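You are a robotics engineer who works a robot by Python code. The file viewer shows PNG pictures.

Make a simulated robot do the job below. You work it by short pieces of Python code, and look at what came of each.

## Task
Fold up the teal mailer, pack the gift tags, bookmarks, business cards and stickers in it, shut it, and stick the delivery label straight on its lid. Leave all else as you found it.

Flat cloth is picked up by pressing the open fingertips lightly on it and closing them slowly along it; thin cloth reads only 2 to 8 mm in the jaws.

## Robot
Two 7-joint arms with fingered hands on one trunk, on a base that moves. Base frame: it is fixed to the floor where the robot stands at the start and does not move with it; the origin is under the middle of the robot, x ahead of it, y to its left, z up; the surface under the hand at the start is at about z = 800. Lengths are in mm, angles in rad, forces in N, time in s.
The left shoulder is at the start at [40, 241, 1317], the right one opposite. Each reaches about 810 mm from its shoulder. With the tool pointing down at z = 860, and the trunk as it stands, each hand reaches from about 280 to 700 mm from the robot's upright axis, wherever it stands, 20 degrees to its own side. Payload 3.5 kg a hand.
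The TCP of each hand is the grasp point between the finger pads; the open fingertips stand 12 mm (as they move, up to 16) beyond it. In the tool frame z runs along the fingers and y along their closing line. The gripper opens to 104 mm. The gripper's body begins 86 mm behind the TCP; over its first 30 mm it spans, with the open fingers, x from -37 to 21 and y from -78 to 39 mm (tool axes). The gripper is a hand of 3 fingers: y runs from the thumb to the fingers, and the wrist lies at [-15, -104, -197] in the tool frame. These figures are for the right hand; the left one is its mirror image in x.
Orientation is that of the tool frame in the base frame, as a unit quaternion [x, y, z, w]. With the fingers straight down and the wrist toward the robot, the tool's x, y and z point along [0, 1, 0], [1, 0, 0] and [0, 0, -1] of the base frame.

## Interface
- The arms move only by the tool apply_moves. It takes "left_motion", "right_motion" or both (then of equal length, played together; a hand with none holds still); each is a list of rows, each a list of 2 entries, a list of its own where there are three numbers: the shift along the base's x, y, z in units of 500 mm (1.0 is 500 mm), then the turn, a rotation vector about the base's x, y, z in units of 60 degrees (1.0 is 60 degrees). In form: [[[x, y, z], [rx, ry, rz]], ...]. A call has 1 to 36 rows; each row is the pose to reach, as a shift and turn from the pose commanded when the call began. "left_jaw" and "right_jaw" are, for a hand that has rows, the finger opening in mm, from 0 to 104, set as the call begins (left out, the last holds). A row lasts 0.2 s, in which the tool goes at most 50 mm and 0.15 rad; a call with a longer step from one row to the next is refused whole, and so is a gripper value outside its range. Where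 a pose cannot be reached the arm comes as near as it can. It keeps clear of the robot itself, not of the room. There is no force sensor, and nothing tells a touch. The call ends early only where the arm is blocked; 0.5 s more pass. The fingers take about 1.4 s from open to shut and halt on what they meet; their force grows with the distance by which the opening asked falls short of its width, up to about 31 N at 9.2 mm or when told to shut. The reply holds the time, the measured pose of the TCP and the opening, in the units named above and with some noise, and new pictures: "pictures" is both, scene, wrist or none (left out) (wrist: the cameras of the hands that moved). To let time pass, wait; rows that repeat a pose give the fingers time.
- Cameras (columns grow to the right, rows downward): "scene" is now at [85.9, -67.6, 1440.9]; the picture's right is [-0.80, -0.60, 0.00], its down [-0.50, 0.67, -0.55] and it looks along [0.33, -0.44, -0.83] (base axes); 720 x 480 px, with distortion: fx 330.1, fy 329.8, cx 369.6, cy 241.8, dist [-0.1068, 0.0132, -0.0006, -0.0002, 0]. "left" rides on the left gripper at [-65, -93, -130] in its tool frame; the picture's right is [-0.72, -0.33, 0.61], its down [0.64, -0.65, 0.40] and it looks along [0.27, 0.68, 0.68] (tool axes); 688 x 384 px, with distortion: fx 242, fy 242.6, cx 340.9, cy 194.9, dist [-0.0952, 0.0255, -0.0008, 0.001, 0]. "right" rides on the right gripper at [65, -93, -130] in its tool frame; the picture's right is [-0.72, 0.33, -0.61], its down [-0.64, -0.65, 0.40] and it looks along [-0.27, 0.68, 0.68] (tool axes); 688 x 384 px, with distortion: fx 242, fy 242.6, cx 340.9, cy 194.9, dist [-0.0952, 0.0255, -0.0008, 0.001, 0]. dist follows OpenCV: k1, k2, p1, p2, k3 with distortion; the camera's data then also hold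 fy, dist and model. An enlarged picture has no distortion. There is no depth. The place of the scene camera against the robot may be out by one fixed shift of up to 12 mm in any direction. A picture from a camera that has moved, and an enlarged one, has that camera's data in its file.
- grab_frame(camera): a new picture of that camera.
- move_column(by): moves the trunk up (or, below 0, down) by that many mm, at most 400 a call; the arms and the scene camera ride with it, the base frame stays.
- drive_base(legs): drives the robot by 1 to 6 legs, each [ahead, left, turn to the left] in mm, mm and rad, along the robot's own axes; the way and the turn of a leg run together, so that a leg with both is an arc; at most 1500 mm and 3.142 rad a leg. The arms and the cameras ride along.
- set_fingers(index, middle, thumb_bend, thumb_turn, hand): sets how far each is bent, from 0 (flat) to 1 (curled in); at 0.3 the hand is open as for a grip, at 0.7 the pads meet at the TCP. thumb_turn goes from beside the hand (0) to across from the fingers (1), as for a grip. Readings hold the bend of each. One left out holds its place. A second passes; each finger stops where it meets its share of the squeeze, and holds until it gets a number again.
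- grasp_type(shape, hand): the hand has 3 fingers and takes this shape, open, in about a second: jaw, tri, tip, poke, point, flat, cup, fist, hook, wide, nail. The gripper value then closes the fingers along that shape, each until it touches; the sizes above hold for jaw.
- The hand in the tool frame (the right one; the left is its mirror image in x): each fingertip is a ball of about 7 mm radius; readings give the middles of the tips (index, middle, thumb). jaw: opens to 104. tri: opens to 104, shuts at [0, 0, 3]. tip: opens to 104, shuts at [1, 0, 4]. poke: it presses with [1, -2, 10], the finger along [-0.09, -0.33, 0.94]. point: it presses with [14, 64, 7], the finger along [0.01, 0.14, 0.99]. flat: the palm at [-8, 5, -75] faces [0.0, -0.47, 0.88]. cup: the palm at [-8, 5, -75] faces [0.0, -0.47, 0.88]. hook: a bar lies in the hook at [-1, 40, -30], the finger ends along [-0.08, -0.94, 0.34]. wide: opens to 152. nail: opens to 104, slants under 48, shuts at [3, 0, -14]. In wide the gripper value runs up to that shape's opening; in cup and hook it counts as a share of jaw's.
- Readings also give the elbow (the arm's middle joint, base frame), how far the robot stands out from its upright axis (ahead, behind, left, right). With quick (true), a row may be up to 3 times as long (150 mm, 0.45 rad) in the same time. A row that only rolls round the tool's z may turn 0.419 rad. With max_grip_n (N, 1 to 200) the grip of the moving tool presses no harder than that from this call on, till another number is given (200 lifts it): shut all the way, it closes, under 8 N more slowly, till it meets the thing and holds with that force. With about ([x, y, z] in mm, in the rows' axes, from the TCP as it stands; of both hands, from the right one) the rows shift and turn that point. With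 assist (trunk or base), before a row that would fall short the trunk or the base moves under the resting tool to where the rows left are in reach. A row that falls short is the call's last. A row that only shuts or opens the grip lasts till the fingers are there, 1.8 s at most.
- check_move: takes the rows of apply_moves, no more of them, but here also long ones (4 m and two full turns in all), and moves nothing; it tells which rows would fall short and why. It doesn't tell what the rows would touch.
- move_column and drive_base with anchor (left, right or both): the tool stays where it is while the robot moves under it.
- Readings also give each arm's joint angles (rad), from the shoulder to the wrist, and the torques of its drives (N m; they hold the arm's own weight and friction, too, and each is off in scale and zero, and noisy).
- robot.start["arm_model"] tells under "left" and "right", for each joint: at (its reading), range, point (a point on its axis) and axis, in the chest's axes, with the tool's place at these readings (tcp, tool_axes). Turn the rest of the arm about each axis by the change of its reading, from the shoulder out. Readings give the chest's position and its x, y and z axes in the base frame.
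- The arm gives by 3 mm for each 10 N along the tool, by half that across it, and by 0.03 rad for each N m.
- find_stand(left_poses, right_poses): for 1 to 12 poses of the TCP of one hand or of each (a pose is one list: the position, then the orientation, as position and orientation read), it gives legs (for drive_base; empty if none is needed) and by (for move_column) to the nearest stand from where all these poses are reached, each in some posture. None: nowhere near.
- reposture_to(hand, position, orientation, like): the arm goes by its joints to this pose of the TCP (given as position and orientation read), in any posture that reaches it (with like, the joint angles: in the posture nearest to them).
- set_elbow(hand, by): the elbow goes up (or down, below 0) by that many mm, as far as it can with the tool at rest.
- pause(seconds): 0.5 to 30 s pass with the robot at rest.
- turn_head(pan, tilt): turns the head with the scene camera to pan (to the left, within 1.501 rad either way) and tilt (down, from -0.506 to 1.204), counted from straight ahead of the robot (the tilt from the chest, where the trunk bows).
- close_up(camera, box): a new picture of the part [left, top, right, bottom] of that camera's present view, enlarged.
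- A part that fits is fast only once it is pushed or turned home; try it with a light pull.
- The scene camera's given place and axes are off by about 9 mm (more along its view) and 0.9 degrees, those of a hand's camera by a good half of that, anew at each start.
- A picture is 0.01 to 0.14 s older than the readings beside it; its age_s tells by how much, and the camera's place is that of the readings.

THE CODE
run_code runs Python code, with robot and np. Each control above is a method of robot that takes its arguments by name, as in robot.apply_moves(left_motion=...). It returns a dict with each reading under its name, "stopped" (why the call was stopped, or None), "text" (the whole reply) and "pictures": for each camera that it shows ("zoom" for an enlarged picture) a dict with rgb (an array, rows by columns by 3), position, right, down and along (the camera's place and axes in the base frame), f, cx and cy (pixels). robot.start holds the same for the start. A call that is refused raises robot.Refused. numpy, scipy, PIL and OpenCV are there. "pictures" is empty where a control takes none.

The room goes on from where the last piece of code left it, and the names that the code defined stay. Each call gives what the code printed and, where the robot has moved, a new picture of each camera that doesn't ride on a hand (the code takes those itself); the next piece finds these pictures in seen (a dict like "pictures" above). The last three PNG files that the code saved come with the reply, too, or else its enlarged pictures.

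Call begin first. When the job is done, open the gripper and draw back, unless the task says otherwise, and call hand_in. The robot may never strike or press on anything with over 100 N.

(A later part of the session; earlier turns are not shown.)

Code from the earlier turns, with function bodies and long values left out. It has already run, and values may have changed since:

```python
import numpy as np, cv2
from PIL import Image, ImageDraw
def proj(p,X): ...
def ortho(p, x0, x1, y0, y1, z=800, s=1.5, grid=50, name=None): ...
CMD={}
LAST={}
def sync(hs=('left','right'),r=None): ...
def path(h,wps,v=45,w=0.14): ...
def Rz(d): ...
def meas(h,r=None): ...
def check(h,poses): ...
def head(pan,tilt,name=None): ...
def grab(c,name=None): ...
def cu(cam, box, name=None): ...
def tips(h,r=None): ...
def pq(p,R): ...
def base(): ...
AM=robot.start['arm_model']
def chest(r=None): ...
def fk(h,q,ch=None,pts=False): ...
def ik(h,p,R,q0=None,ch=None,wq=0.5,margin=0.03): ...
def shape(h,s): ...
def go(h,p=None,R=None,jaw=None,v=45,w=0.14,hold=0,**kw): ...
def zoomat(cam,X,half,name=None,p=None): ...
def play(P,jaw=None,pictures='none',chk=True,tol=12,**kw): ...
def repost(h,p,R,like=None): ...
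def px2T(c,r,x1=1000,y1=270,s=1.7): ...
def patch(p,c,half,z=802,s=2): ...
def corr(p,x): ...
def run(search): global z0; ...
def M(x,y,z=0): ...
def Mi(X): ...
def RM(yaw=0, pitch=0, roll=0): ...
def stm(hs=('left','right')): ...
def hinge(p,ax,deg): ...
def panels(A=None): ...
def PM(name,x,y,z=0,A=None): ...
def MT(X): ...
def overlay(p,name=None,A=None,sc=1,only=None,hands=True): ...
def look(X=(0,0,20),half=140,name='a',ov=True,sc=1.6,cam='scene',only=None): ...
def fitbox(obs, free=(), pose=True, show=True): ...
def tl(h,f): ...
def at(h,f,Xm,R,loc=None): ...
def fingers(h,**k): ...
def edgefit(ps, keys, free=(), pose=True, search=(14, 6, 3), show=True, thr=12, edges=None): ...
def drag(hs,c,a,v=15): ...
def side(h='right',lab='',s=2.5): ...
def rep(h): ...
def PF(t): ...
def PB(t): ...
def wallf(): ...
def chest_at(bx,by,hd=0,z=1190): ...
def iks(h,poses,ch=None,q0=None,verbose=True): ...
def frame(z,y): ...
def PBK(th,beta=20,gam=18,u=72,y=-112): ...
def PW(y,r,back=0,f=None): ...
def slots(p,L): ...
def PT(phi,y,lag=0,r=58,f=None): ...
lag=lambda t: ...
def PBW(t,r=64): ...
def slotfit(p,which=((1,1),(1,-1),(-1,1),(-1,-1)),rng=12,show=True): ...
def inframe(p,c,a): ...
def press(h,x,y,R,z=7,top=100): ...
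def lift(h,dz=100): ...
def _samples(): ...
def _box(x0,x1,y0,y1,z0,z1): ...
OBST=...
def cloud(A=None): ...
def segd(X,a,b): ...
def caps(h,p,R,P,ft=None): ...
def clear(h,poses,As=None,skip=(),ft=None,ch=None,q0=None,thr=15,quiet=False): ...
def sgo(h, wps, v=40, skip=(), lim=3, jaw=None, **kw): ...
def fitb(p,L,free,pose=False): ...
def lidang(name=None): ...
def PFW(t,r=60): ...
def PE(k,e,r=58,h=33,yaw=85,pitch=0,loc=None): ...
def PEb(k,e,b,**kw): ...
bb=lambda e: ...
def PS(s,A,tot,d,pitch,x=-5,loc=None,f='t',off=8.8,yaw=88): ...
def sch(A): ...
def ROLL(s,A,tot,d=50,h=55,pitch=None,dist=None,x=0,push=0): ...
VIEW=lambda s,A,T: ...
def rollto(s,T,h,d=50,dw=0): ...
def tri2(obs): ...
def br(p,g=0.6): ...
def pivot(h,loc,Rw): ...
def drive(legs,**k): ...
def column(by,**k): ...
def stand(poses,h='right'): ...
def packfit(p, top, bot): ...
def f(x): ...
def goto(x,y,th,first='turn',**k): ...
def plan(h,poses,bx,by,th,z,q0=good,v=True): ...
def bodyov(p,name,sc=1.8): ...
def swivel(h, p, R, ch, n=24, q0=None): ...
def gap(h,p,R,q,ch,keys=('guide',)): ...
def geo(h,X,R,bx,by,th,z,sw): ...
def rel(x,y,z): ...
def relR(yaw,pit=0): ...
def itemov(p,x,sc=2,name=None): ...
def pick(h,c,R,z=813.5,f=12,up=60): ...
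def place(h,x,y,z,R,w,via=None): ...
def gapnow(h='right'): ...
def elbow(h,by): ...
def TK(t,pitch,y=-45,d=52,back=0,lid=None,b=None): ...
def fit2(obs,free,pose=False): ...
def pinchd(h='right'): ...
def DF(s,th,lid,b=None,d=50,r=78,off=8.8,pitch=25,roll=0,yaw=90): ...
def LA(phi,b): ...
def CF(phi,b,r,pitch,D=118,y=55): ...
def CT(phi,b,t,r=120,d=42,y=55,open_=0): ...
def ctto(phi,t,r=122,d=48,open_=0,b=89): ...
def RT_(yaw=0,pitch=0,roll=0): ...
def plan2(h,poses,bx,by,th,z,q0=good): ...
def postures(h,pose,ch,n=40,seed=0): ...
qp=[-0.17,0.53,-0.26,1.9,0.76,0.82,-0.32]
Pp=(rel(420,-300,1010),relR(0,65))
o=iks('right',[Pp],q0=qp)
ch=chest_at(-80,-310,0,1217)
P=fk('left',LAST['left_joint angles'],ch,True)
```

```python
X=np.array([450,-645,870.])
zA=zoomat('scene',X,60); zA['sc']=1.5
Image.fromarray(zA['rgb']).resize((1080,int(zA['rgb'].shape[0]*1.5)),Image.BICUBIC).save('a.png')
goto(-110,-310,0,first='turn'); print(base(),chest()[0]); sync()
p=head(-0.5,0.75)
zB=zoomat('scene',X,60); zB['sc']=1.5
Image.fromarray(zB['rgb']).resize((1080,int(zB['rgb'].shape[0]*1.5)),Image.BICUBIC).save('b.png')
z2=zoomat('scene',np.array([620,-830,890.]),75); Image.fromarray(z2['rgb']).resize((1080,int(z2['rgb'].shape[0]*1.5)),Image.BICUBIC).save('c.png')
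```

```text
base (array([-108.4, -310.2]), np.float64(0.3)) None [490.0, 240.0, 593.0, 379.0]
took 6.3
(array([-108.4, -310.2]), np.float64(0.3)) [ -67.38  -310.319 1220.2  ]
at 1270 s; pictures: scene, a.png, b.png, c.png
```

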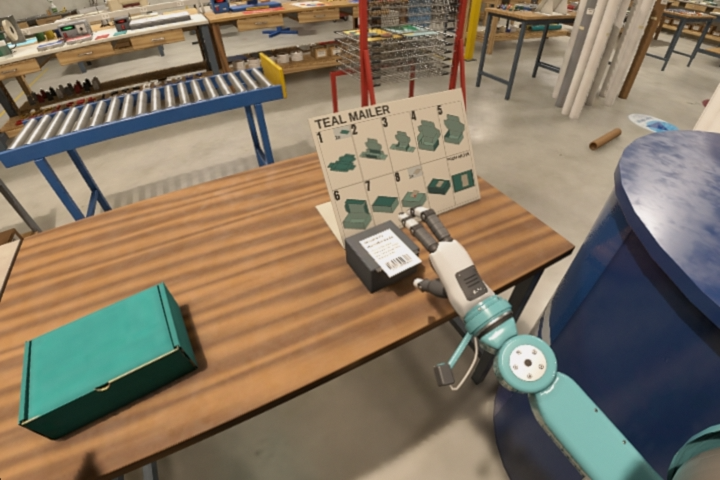

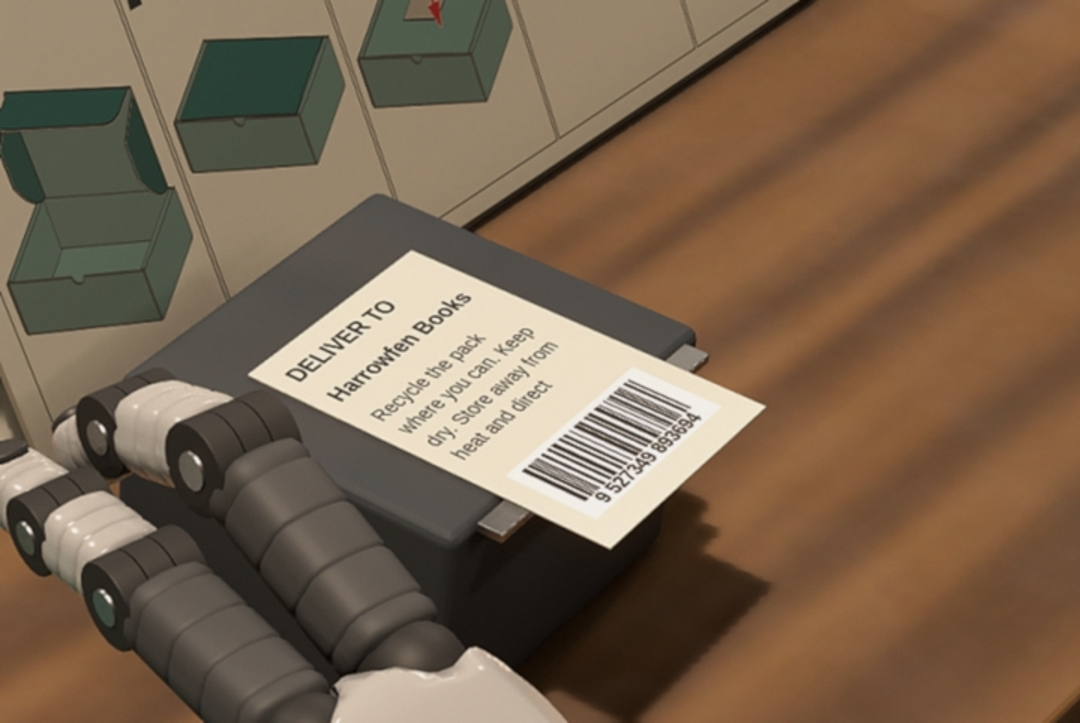

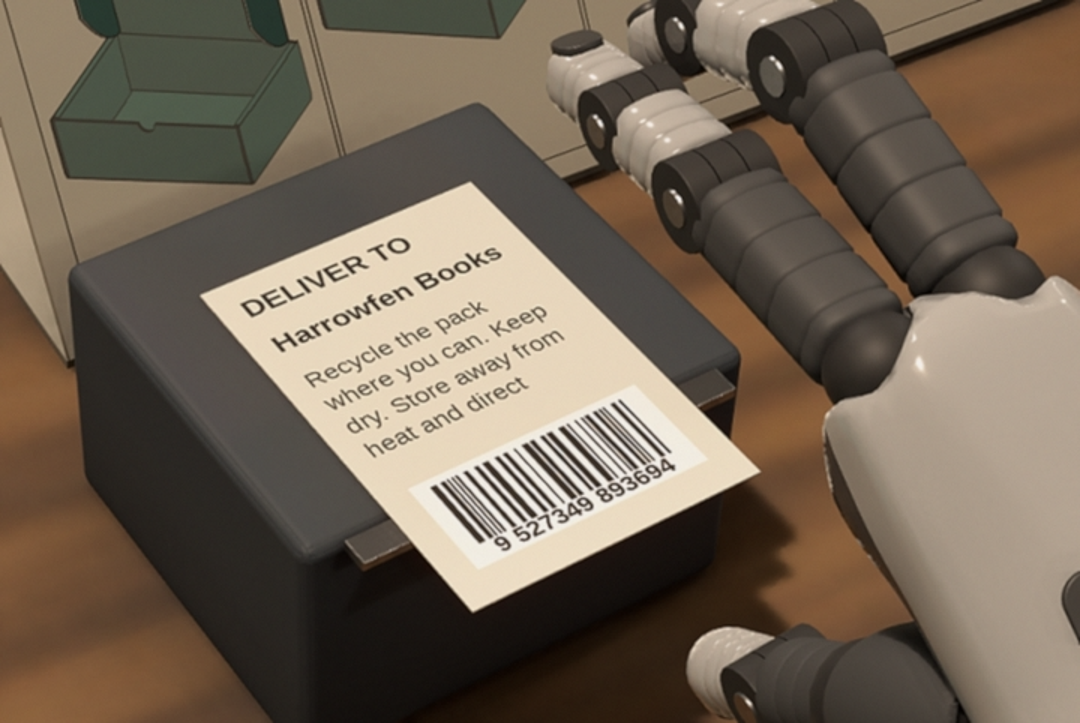

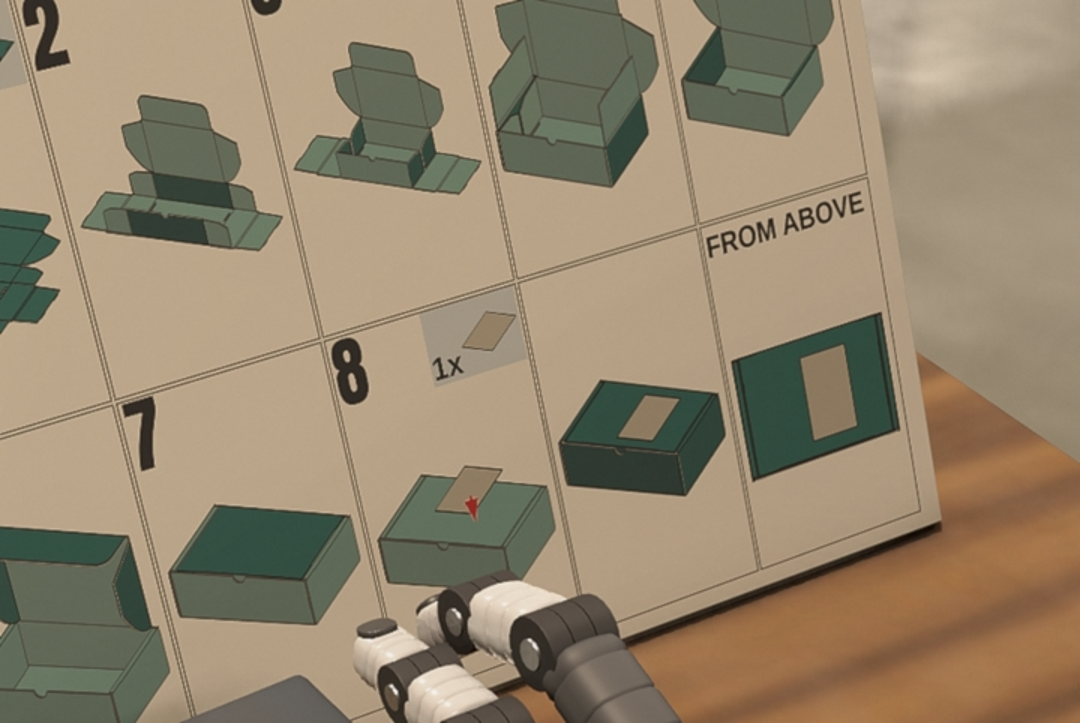

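```python
def S(p,u,v): return (p,(u+.5)/p['sc']-.5,(v+.5)/p['sc']-.5)
cA=[(248,375),(411,250),(767,406),(611,549)]; cB=[(200,294),(471,182),(761,471),(472,612)]
LC=[]
for a_,b_ in zip(cA,cB):
    X,e=tri2([S(zA,*a_),S(zB,*b_)]); LC.append(X); print(X.round(1),round(e,1))
LC=np.array(LC); print([round(np.linalg.norm(LC[i]-LC[(i+1)%4]),1) for i in range(4)])
p=grab('scene')
zg=cu('scene',[424,166,484,206]); Image.fromarray(zg['rgb']).resize((1440,int(zg['rgb'].shape[0]*2)),Image.BICUBIC).save('a.png')
pr=grab('right','b')
```

```text
[ 503.7 -585.7  874.1] 0.7
[ 507.5 -662.   873.8] 0.4
[ 392.9 -666.9  874.6] 0.6
[ 389.2 -590.8  874.5] 0.6
[np.float64(76.3), np.float64(114.6), np.float64(76.2), np.float64(114.6)]
at 1273 s; pictures: a.png, b.png
```

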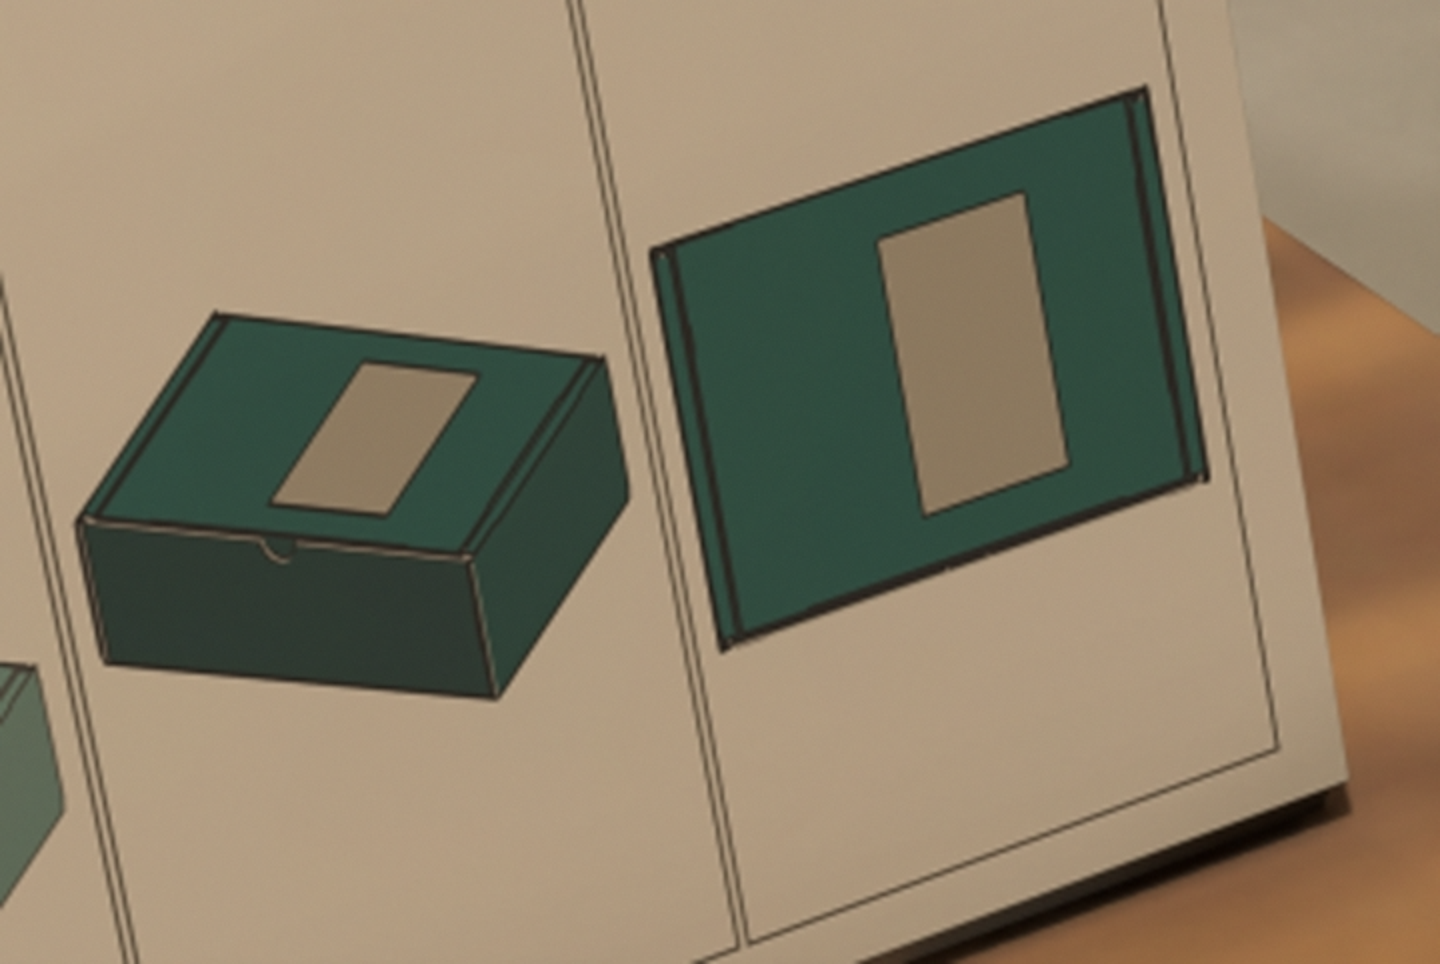

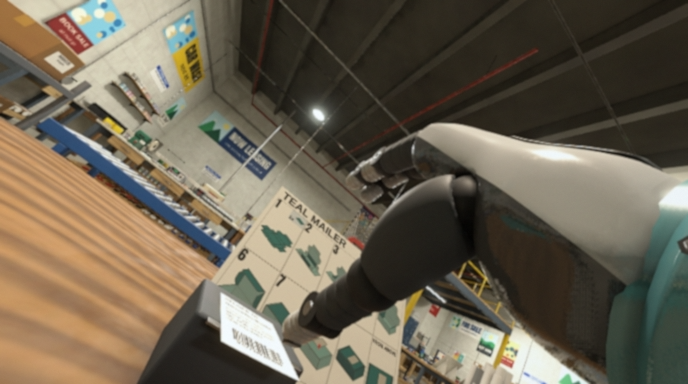

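```python
srcp=np.float32([(651,249),(1146,86),(1208,480),(722,652)]); dst=np.float32([(82.5,126.5),(82.5,-126.5),(-82.5,-126.5),(-82.5,126.5)])
H=cv2.getPerspectiveTransform(srcp,dst)
q=cv2.perspectiveTransform(np.float32([[(877,240),(1025,191),(1069,465),(924,518)]]),H)[0]; print(q.round(1),q.mean(0))
srcp=np.float32([(216,312),(605,356),(472,559),(78,520)]); H=cv2.getPerspectiveTransform(srcp,dst)
q=cv2.perspectiveTransform(np.float32([[(362,361),(480,374),(388,517),(269,505)]]),H)[0]; print(q.round(1),q.mean(0))
print('label yaw',np.degrees(np.arctan2(*((LC[0]+LC[1]-LC[2]-LC[3])[[1,0]]))), LC.mean(0))
# peel bar / dispenser
for nm,a_,b_ in [('bar L front',(499,535),(362,564)),('bar R front',(708,356),(735,389)),('bar L back',(478,521),(345,541))]:
    X,e=tri2([S(zA,*a_),S(zB,*b_)]); print(nm,X.round(1),round(e,1))
print(proj(pr,LC).round(1))
zr=cu('right',[190,270,330,384]); zr['sc']=1; Image.fromarray(zr['rgb']).save('a.png'); print(proj(zr,LC).round(1))
```

```text
[[ 57.2  18.1]
 [ 57.1 -58.1]
 [-56.9 -57.9]
 [-57.8  18. ]] [ -0.119 -19.973]
[[ 58.2  20.1]
 [ 58.3 -56.7]
 [-57.  -58. ]
 [-57.1  18.9]] [  0.582 -18.917]
label yaw 2.5108773592875315 [ 448.326 -626.362  874.228]
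bar L front [ 414.3 -578.4  872.2] 0.2
bar R front [ 418.4 -678.1  872.2] 0.5
bar L back [ 420.6 -577.8  873.7] 0.3
[[220.2 294.1]
 [272.1 326.2]
 [300.2 384.2]
 [220.5 343.7]]
[[231.   81. ]
 [391.7 177.6]
 [474.7 368. ]
 [225.2 241.4]]
at 1275 s; pictures: a.png
```

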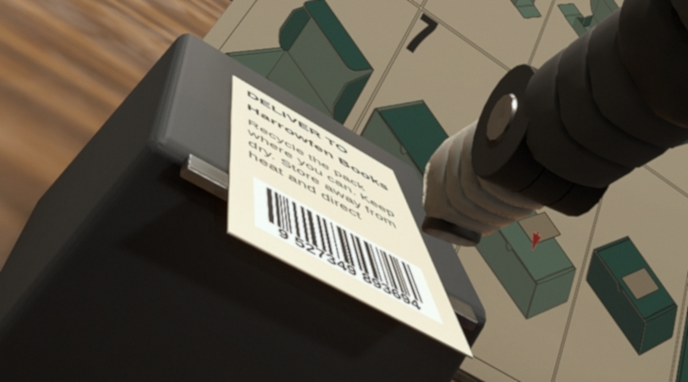

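```python
p=grab('scene')
ortho(p,260,560,-800,-450,z=800,s=2.5,name='a')
shape('right','jaw')
go('right',*CMD['right'],jaw=26,hold=3); print(LAST['right_fingertips'],LAST['right_grip_width'])
z=zoomat('scene',CMD['right'][0]+np.array([-40,0,0]),70,'b')
```

```text
[[5.9, 20.6, 3.7], [-11.2, 20.0, 3.8], [-0.1, -21.2, 1.4]] 27.1
at 1281 s; pictures: scene, a.png, b.png
```

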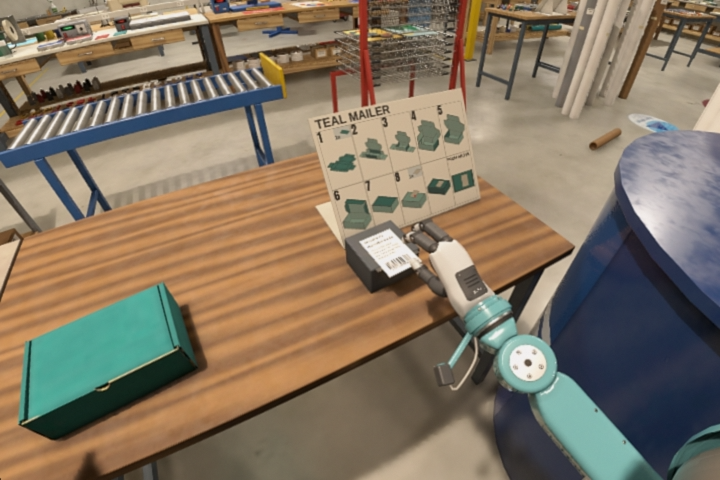

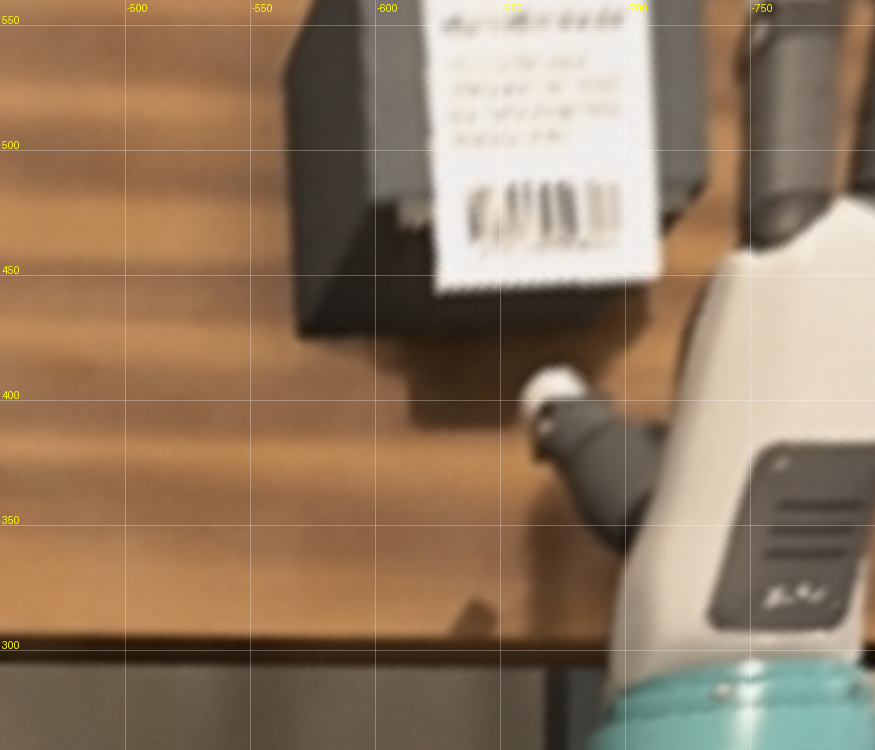

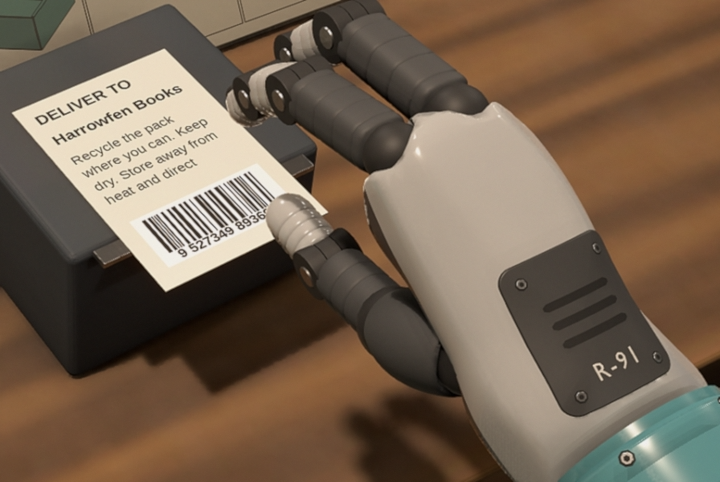

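```python
shape('left','jaw')
pl_=np.array([400,-120,1130.]); cam=grab('scene')['position']; vd=pl_-cam; vd/=np.linalg.norm(vd)
hz=np.array([vd[1],-vd[0],0]); hz/=np.linalg.norm(hz); up=np.cross(hz,vd); up*=np.sign(up[2])
pit=np.radians(40); zt=hz*np.sin(pit)-up*np.cos(pit); yt=hz*np.cos(pit)+up*np.sin(pit)
Rl=frame(zt,yt); iks('left',[(pl_,Rl)]); print(check('left',[(pl_,Rl)]))
sgo('left',[(pl_,Rl)],v=35,jaw=0); go('left',hold=4)
head(0.5,0.5)
def toolortho(p,h,name,s=4,y0=-130,y1=90,z0=-180,z1=40,x=0):
    P,R=meas(h); W=int((z1-z0)*s); H=int((y1-y0)*s)
    zz,yy=np.meshgrid(z0+(np.arange(W)+.5)/s,y1-(np.arange(H)+.5)/s)
    X=P+R.apply(np.stack([np.full(zz.size,x),yy.ravel(),zz.ravel()],1)); uv=proj(p,X).astype(np.float32)
    I=Image.fromarray(cv2.remap(p['rgb'],uv[:,0].reshape(H,W),uv[:,1].reshape(H,W),cv2.INTER_CUBIC)); D=ImageDraw.Draw(I,'RGBA')
    for y in range(y0//10*10,y1,10):
        D.line([(0,(y1-y)*s),(W,(y1-y)*s)],fill=(255,255,0,110 if y%50==0 else 45)); D.text((2,(y1-y)*s-10),str(y),fill=(255,255,0,255))
    for z in range(z0//10*10,z1,10):
        D.line([((z-z0)*s,0),((z-z0)*s,H)],fill=(255,255,0,110 if z%50==0 else 45)); D.text(((z-z0)*s+2,2),str(z),fill=(255,255,0,255))
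    I.save(name+'.png')
z=zoomat('scene',pl_+Rl.apply([0,-20,-70]),140); toolortho(z,'left','a'); print(LAST['left_fingertips'])
```

```text
l e 0.0 margin 0.68 j4 [ 0.68  0.71 -0.09  1.83  1.71 -1.13 -0.15] elb [  97.  125. 1037.] wr [ 322.   78. 1198.]
every row is in reach
left fingertips at the last pose, as now bent (base frame): [[345.0, -307.0, 1165.0], [359.0, -304.0, 1156.0], [296.0, -225.0, 1095.0]]
[[-5.5, 4.3, 3.8], [10.9, 2.7, 2.8], [0.7, -6.4, 2.8]]
at 1287 s; pictures: scene, a.png
```

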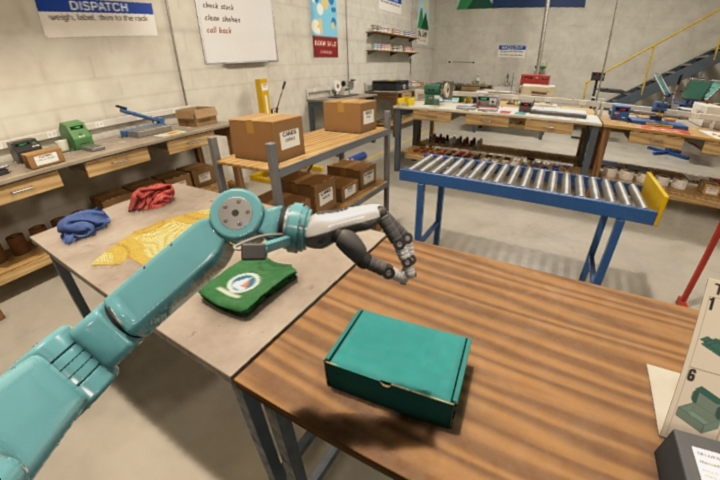

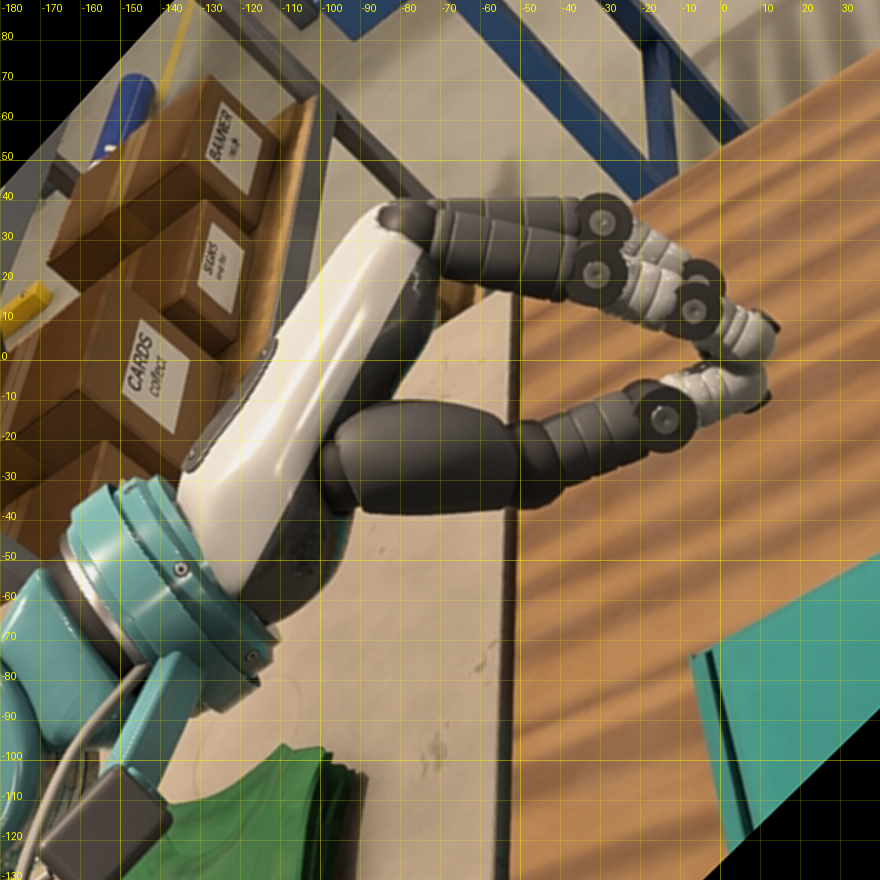

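```python
sgo('left',[(rel(450,300,1080),relR(-30,40))],v=40,jaw=30)
head(-0.5,0.8)
OBST['edge']=np.array([(x,y,z) for y in range(-850,200,8) for x,z in[(305,800),(305,785),(305,770),(320,800),(340,800),(360,800)]],float)
Rg=RT_(2.5,88); ne=(LC[2]+LC[3])/2; ux=Rz(2.5).apply([1,0,0]); uy=Rz(2.5).apply([0,1,0])
G=ne+ux*8+uy*1.5; print(G)
w=[(G-ux*55+np.array([0,0,70]),RT_(2.5,78)),(G-ux*50,Rg)]
iks('right',w+[(G,Rg)]); clear('right',path('right',w+[(G,Rg)],15),thr=60,skip=('table',))
print(check('right',w+[(G,Rg)]))
```

```text
[ 399.011 -627.024  874.511]
r e 0.0 margin 0.65 j4 [-0.3   0.68 -0.22  1.86  0.94  0.8  -0.45] elb [-116. -736.  988.] wr [ 130. -654.  883.]
r e 0.0 margin 0.79 j6 [-0.05  0.55 -0.43  1.32  0.7   1.22 -0.2 ] elb [ -64. -697.  953.] wr [ 149. -653.  777.]
r e 0.0 margin 0.82 j6 [ 0.11  0.5  -0.46  1.18  0.68  1.19 -0.15] elb [ -21. -684.  947.] wr [ 199. -651.  777.]
right ik err 0.0 margin 0.36 close: [('thb2', 'dispenser', 9, 11), ('flange', 'edge', 10, 12), ('mid2', 'dispenser', 16, 12), ('idx2', 'dispenser', 16, 12), ('palm', 'edge', 19, 12), ('thb1', 'edge', 20, 9), ('thb2', 'edge', 25, 9), ('cam', 'edge', 27, 12), ('thb1', 'dispenser', 33, 12), ('idx1', 'dispenser', 39, 12), ('mid1', 'dispenser', 45, 12), ('stalk', 'edge', 46, 12), ('palm', 'dispenser', 52, 12), ('wrist', 'edge', 54, 12)]
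every row is in reach
right fingertips at the last pose, as now bent (base frame): [[137.0, -728.0, 895.0], [132.0, -744.0, 895.0], [132.0, -732.0, 854.0]]
at 1290 s; pictures: scene
```

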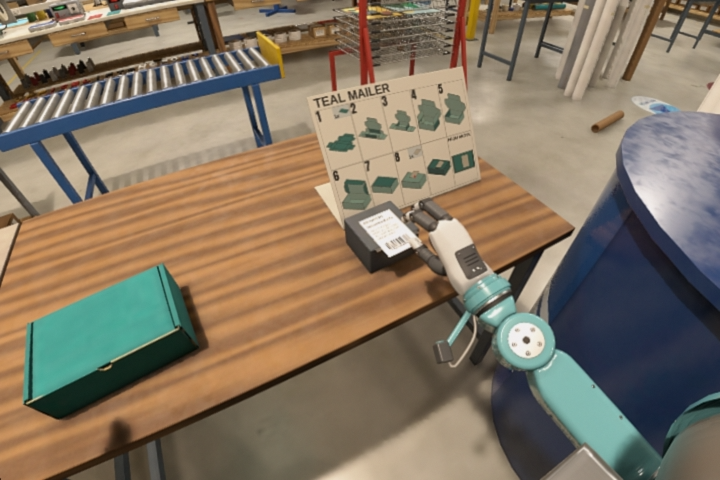

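```python
Rg=RT_(2.5,87)
w=[(G-ux*55+np.array([0,0,70]),RT_(2.5,78)),(G-ux*50,Rg)]
play({'right':path('right',w,20,0.1)}); gapnow('right'); print(meas('right')[0]-CMD['right'][0])
def labov(p,C,name,sc=1.5,hands=True):
    I=Image.fromarray(p['rgb']); I=I.resize((int(I.width*sc),int(I.height*sc)),Image.BICUBIC); D=ImageDraw.Draw(I,'RGBA'); p['sc']=sc
    if C is not None:
        for u,v in (proj(p,C)+.5)*sc-.5: D.ellipse([u-4,v-4,u+4,v+4],outline=(255,0,255,255))
    if hands:
      for h in('left','right'):
        for X in tips(h):
            d=(X-p['position'])@p['along']
            if d>20:
                u,v=(proj(p,X)[0]+.5)*sc-.5; r=7*p['f']/d*sc; D.ellipse([u-r,v-r,u+r,v+r],outline=(255,255,0,170))
    I.save(name+'.png')
zr=zoomat('right',G-ux*10,100); labov(zr,LC,'a')
zs=zoomat('scene',G,60); labov(zs,LC,'b')
```

```text
gap (218, 'thb2') S [ -46. -551. 1218.] E [ -68. -699.  954.] W [ 147. -653.  781.] q [-0.06  0.55 -0.42  1.35  0.7   1.2  -0.2 ]
[-0.575  0.267  0.289]
at 1292 s; pictures: scene, a.png, b.png
```

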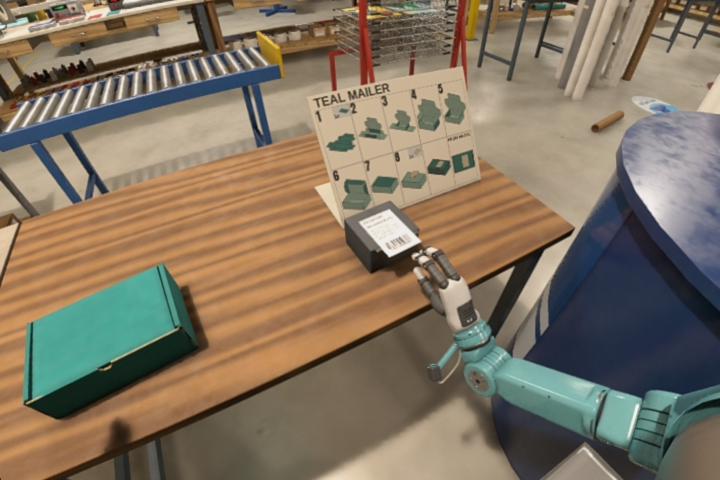

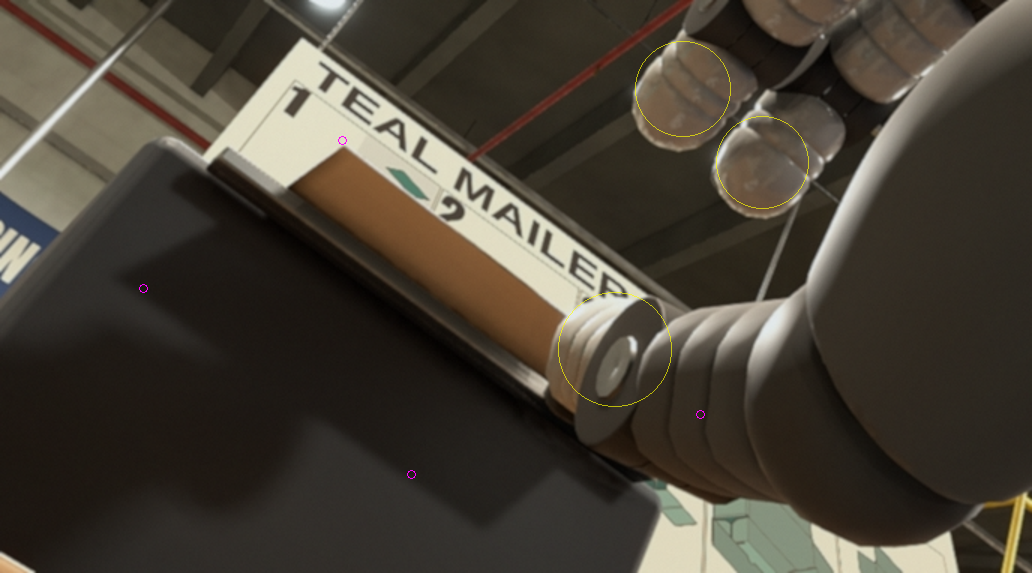

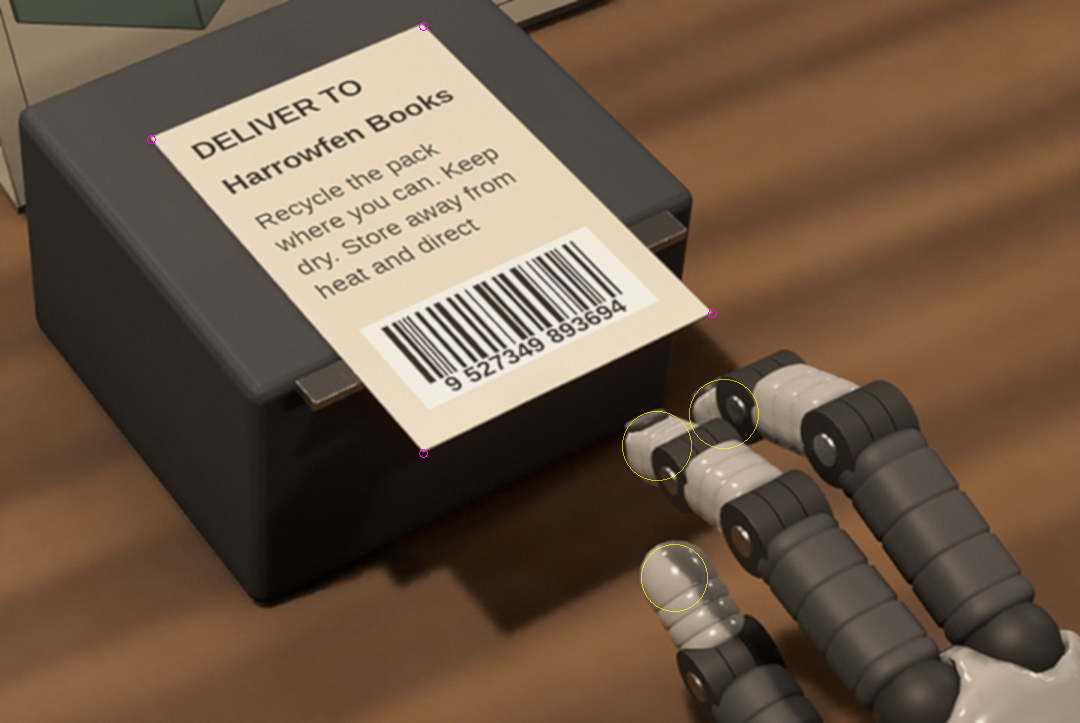

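```python
go('right',G-ux*15,Rg,v=12); go('right',G,Rg,v=5,hold=1); print(meas('right')[0]-CMD['right'][0],LAST['right_joint torques'])
go('right',G,Rg,jaw=12,hold=3); print(LAST['right_fingertips'],LAST['right_grip_width'],LAST['right_joint torques'])
zr=zoomat('right',G,100); labov(zr,LC,'a')
zs=zoomat('scene',G+ux*20,60); labov(zs,LC,'b')
```

```text
[ 1.479  0.975 -0.211] [3.95, 3.18, 2.43, 4.21, -0.17, 0.66, 0.01]
[[5.5, 13.6, 3.6], [-11.1, 13.1, 4.0], [-0.7, -14.4, 3.1]] 11.2 [3.82, 3.51, 2.14, 4.16, -0.1, 0.68, 0.06]
at 1296 s; pictures: scene, a.png, b.png
```

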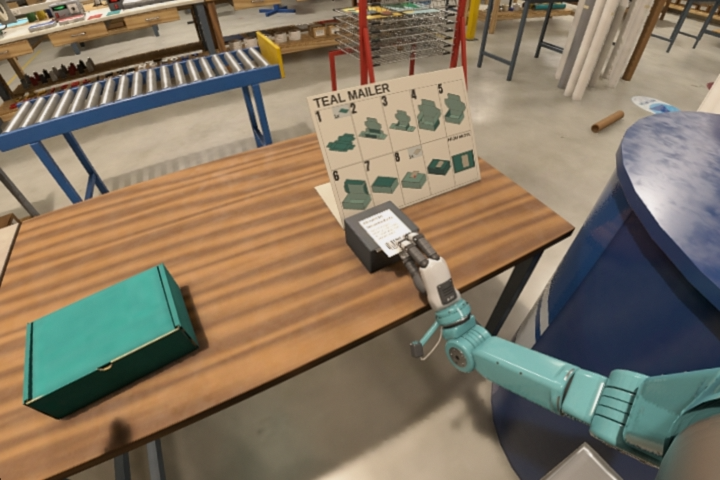

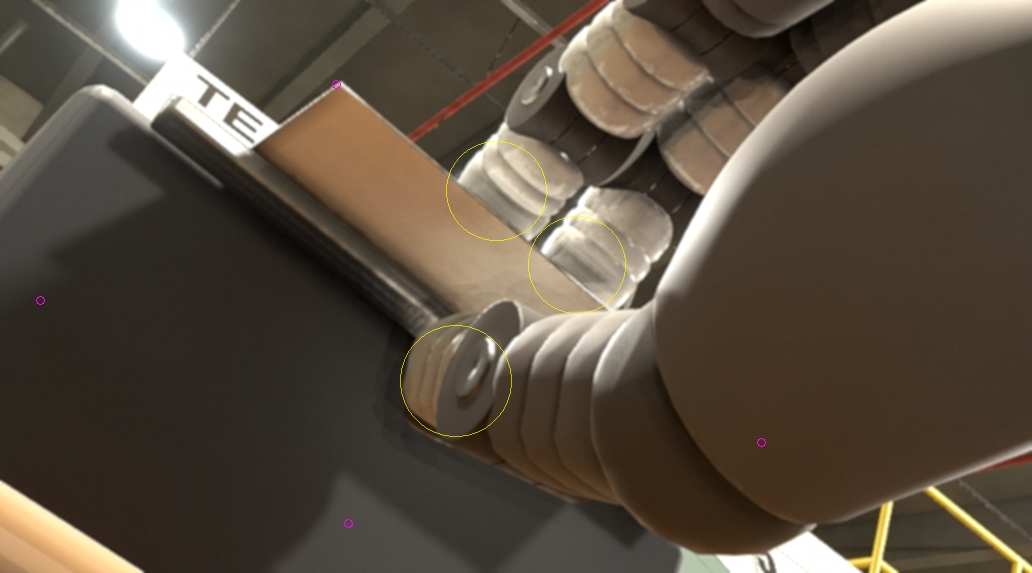

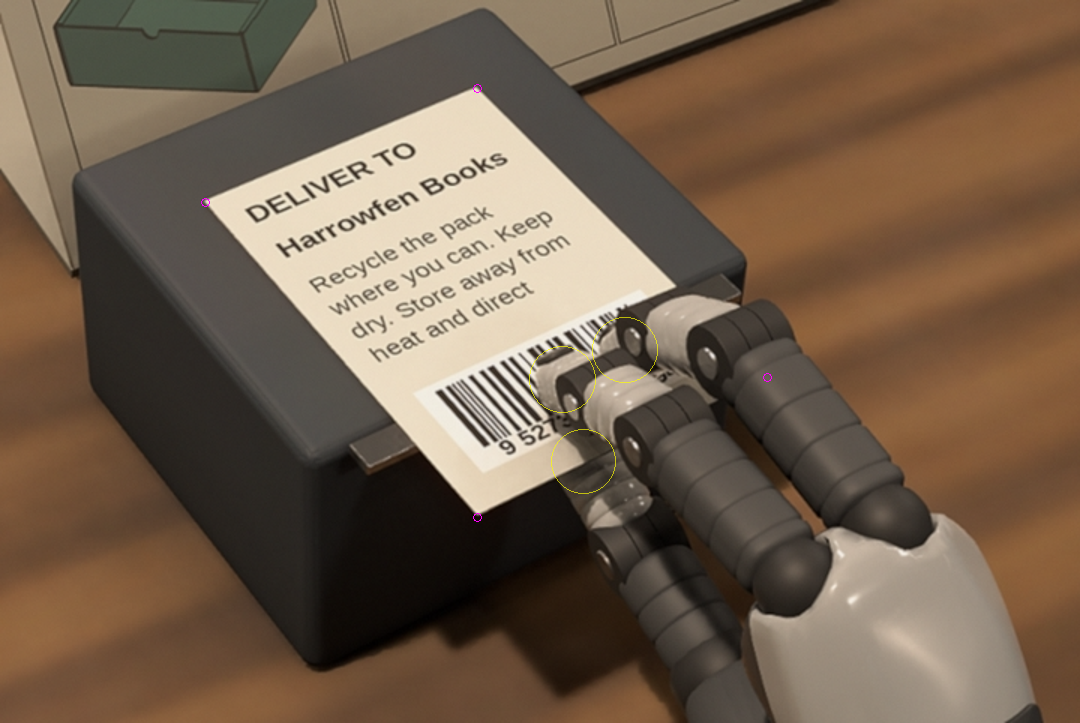

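```python
go('right',G,Rg,jaw=0,hold=6,max_grip_n=20); print(LAST['right_fingertips'],LAST['right_grip_width'],LAST['right_joint torques'],meas('right')[0]-CMD['right'][0])
zr=zoomat('right',G,100); labov(zr,LC,'a')
zs=zoomat('scene',G+ux*20,60); labov(zs,LC,'b')
```

```text
[[9.0, 3.1, 4.4], [-10.2, 5.5, 3.2], [0.5, -5.1, 1.1]] 0.1 [2.34, 3.08, 0.94, 3.23, -0.5, 0.11, 0.01] [ 2.62  -1.8    1.389]
at 1298 s; pictures: scene, a.png, b.png
```

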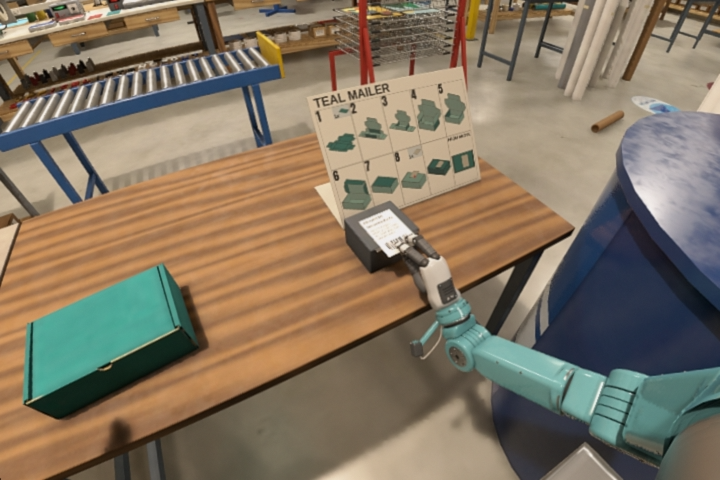

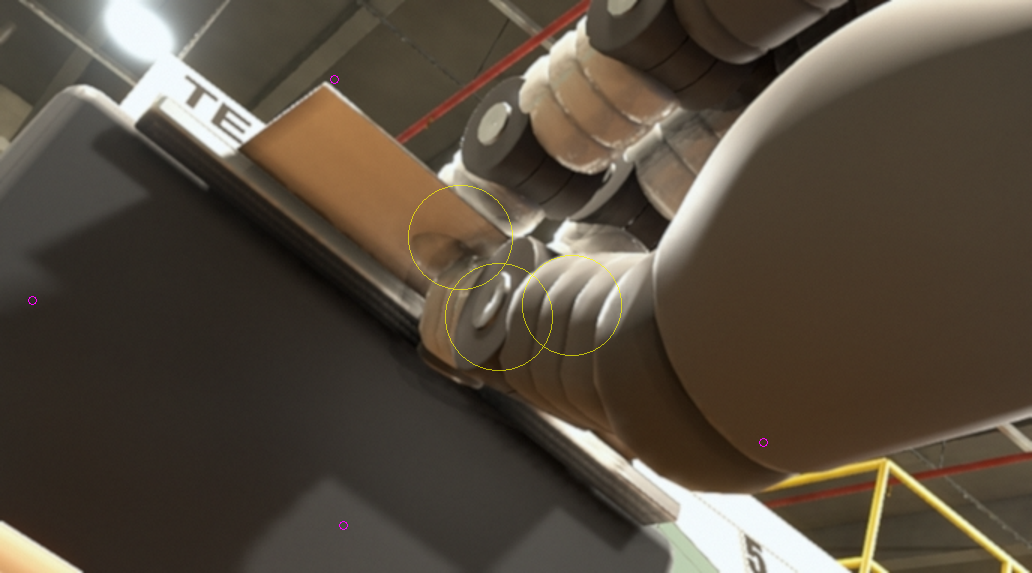

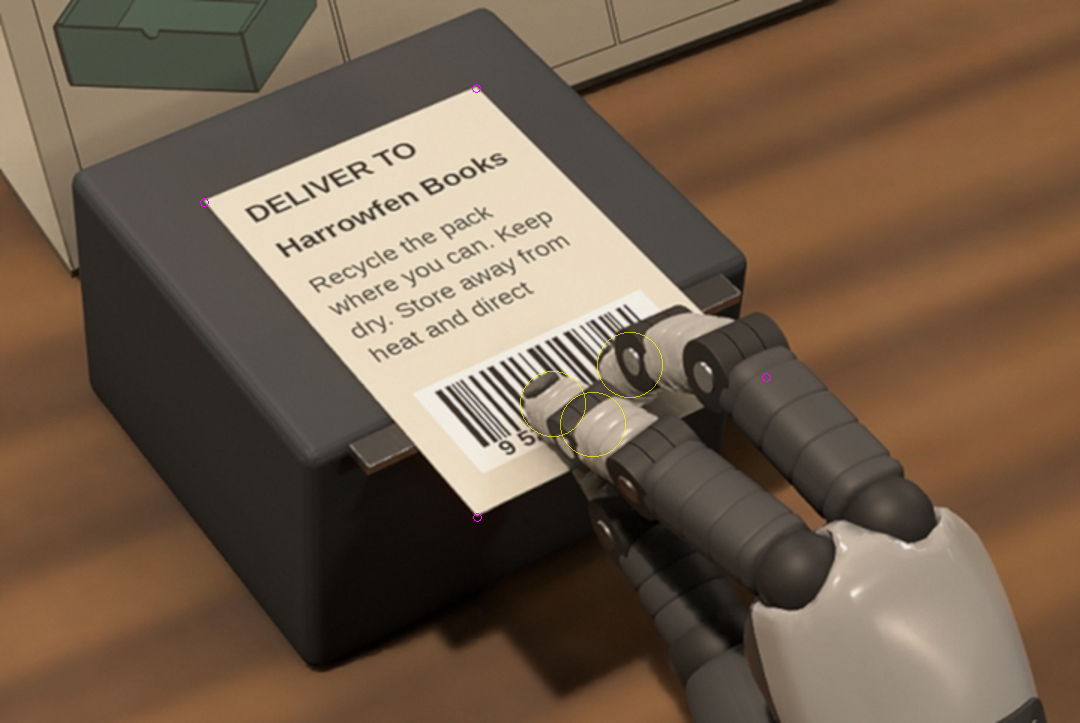

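```python
def rp(h='right'): print((meas(h)[0]-CMD[h][0]).round(1),np.degrees((meas(h)[1]*CMD[h][1].inv()).as_rotvec()).round(1),LAST[h+'_joint torques'],LAST[h+'_fingertips'])
for k in (1,2,3):
    go('right',G-ux*2*k+np.array([0,0,1.5*k]),Rg,v=3); rp()
zr=zoomat('right',G,100); labov(zr,LC,'a',hands=False)
zs=zoomat('scene',G+ux*20,60); labov(zs,LC,'b',hands=False)
```

```text
[ 4.3 -1.7  0.2] [ 0.2 -0.1 -0.2] [1.93, 3.37, 1.18, 3.54, -0.61, 0.76, 0.04] [[9.0, 3.1, 4.4], [-10.8, 5.1, 3.4], [0.5, -5.1, 1.1]]
[ 0.   1.3 -1.1] [ 0.1 -0.1 -0.1] [3.67, 3.91, 2.2, 3.8, -0.21, 0.6, 0.05] [[9.0, 3.1, 4.4], [-10.8, 5.1, 3.4], [0.5, -5.1, 1.1]]
[ 1.1  0.8 -0.9] [0.1 0.1 0.1] [3.32, 3.79, 2.39, 3.98, -0.08, 0.53, -0.01] [[9.0, 3.1, 4.4], [-10.8, 5.1, 3.4], [1.1, -5.4, 1.7]]
at 1299 s; pictures: scene, a.png, b.png
```

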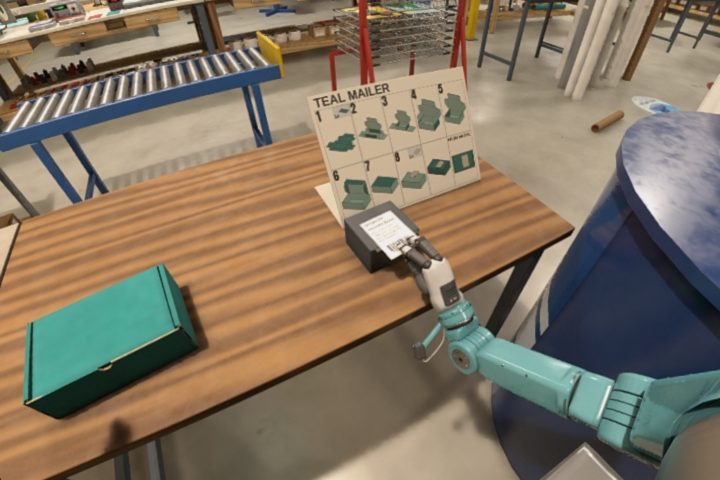

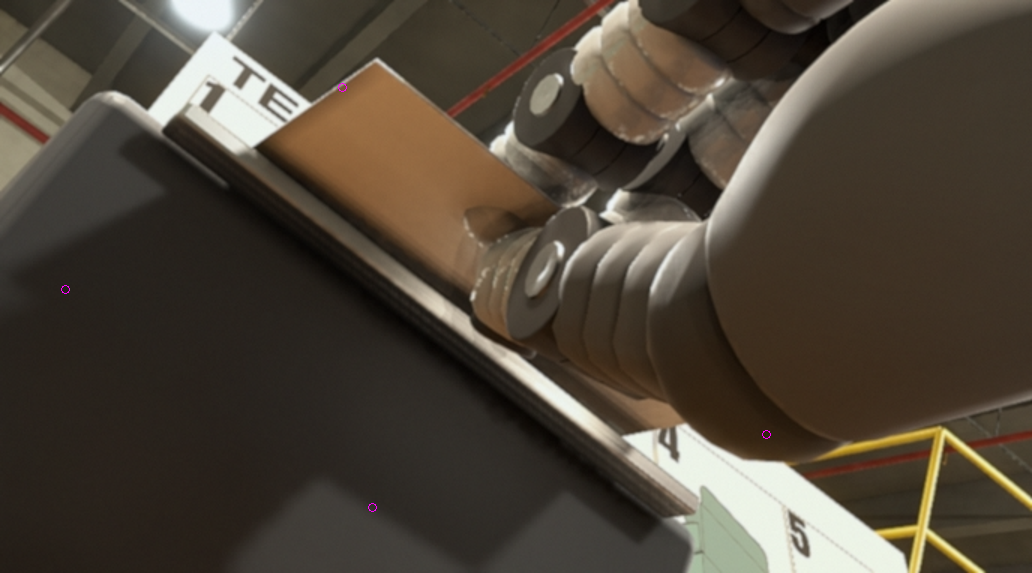

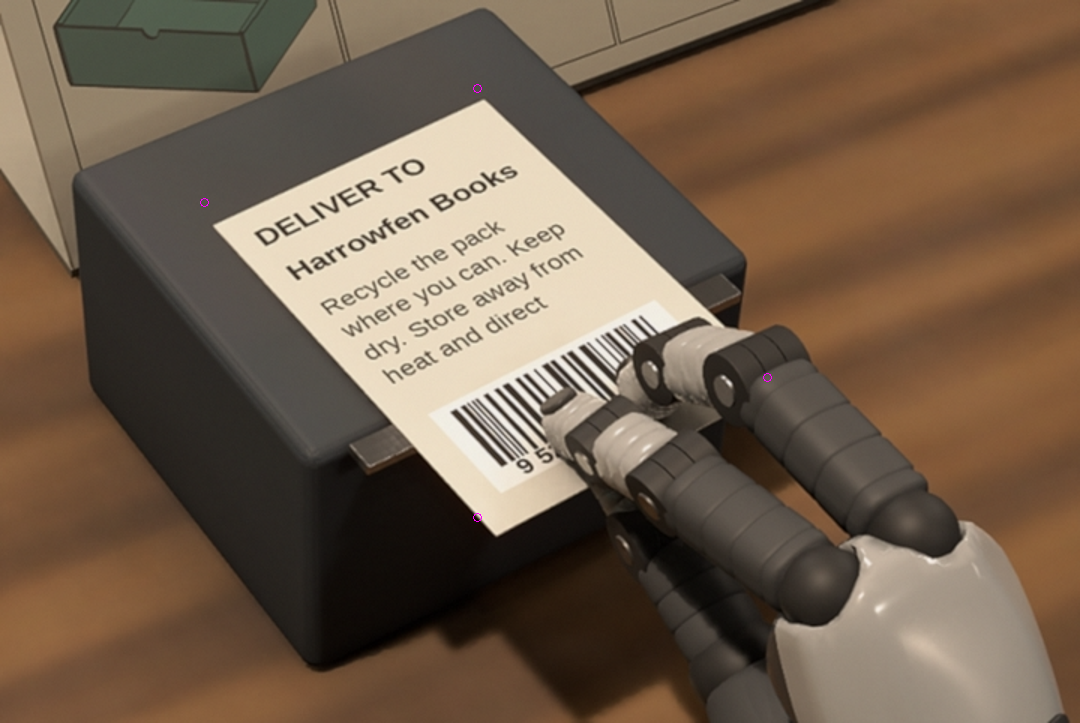

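```python
go('right',G-ux*12+np.array([0,0,15]),Rg,v=5); rp()
go('right',G-ux*30+np.array([0,0,50]),Rg,v=10); rp()
X=CMD['right'][0]+ux*45
zr=zoomat('right',X,130); labov(zr,None,'a',hands=False)
zs=zoomat('scene',X,60); labov(zs,None,'b',hands=False)
```

```text
[-0.4  0.1 -1.2] [ 0.1 -0.  -0. ] [3.71, 3.88, 2.34, 3.89, -0.07, 0.72, 0.0] [[6.7, 3.8, 4.5], [-11.1, 4.9, 3.4], [0.8, -5.4, 1.3]]
[ 0.   0.4 -0.2] [0.1 0.  0. ] [2.73, 4.02, 2.8, 4.07, -0.27, 0.75, 0.07] [[6.7, 3.8, 4.5], [-11.1, 4.9, 3.4], [0.8, -5.4, 1.3]]
at 1302 s; pictures: scene, a.png, b.png
```

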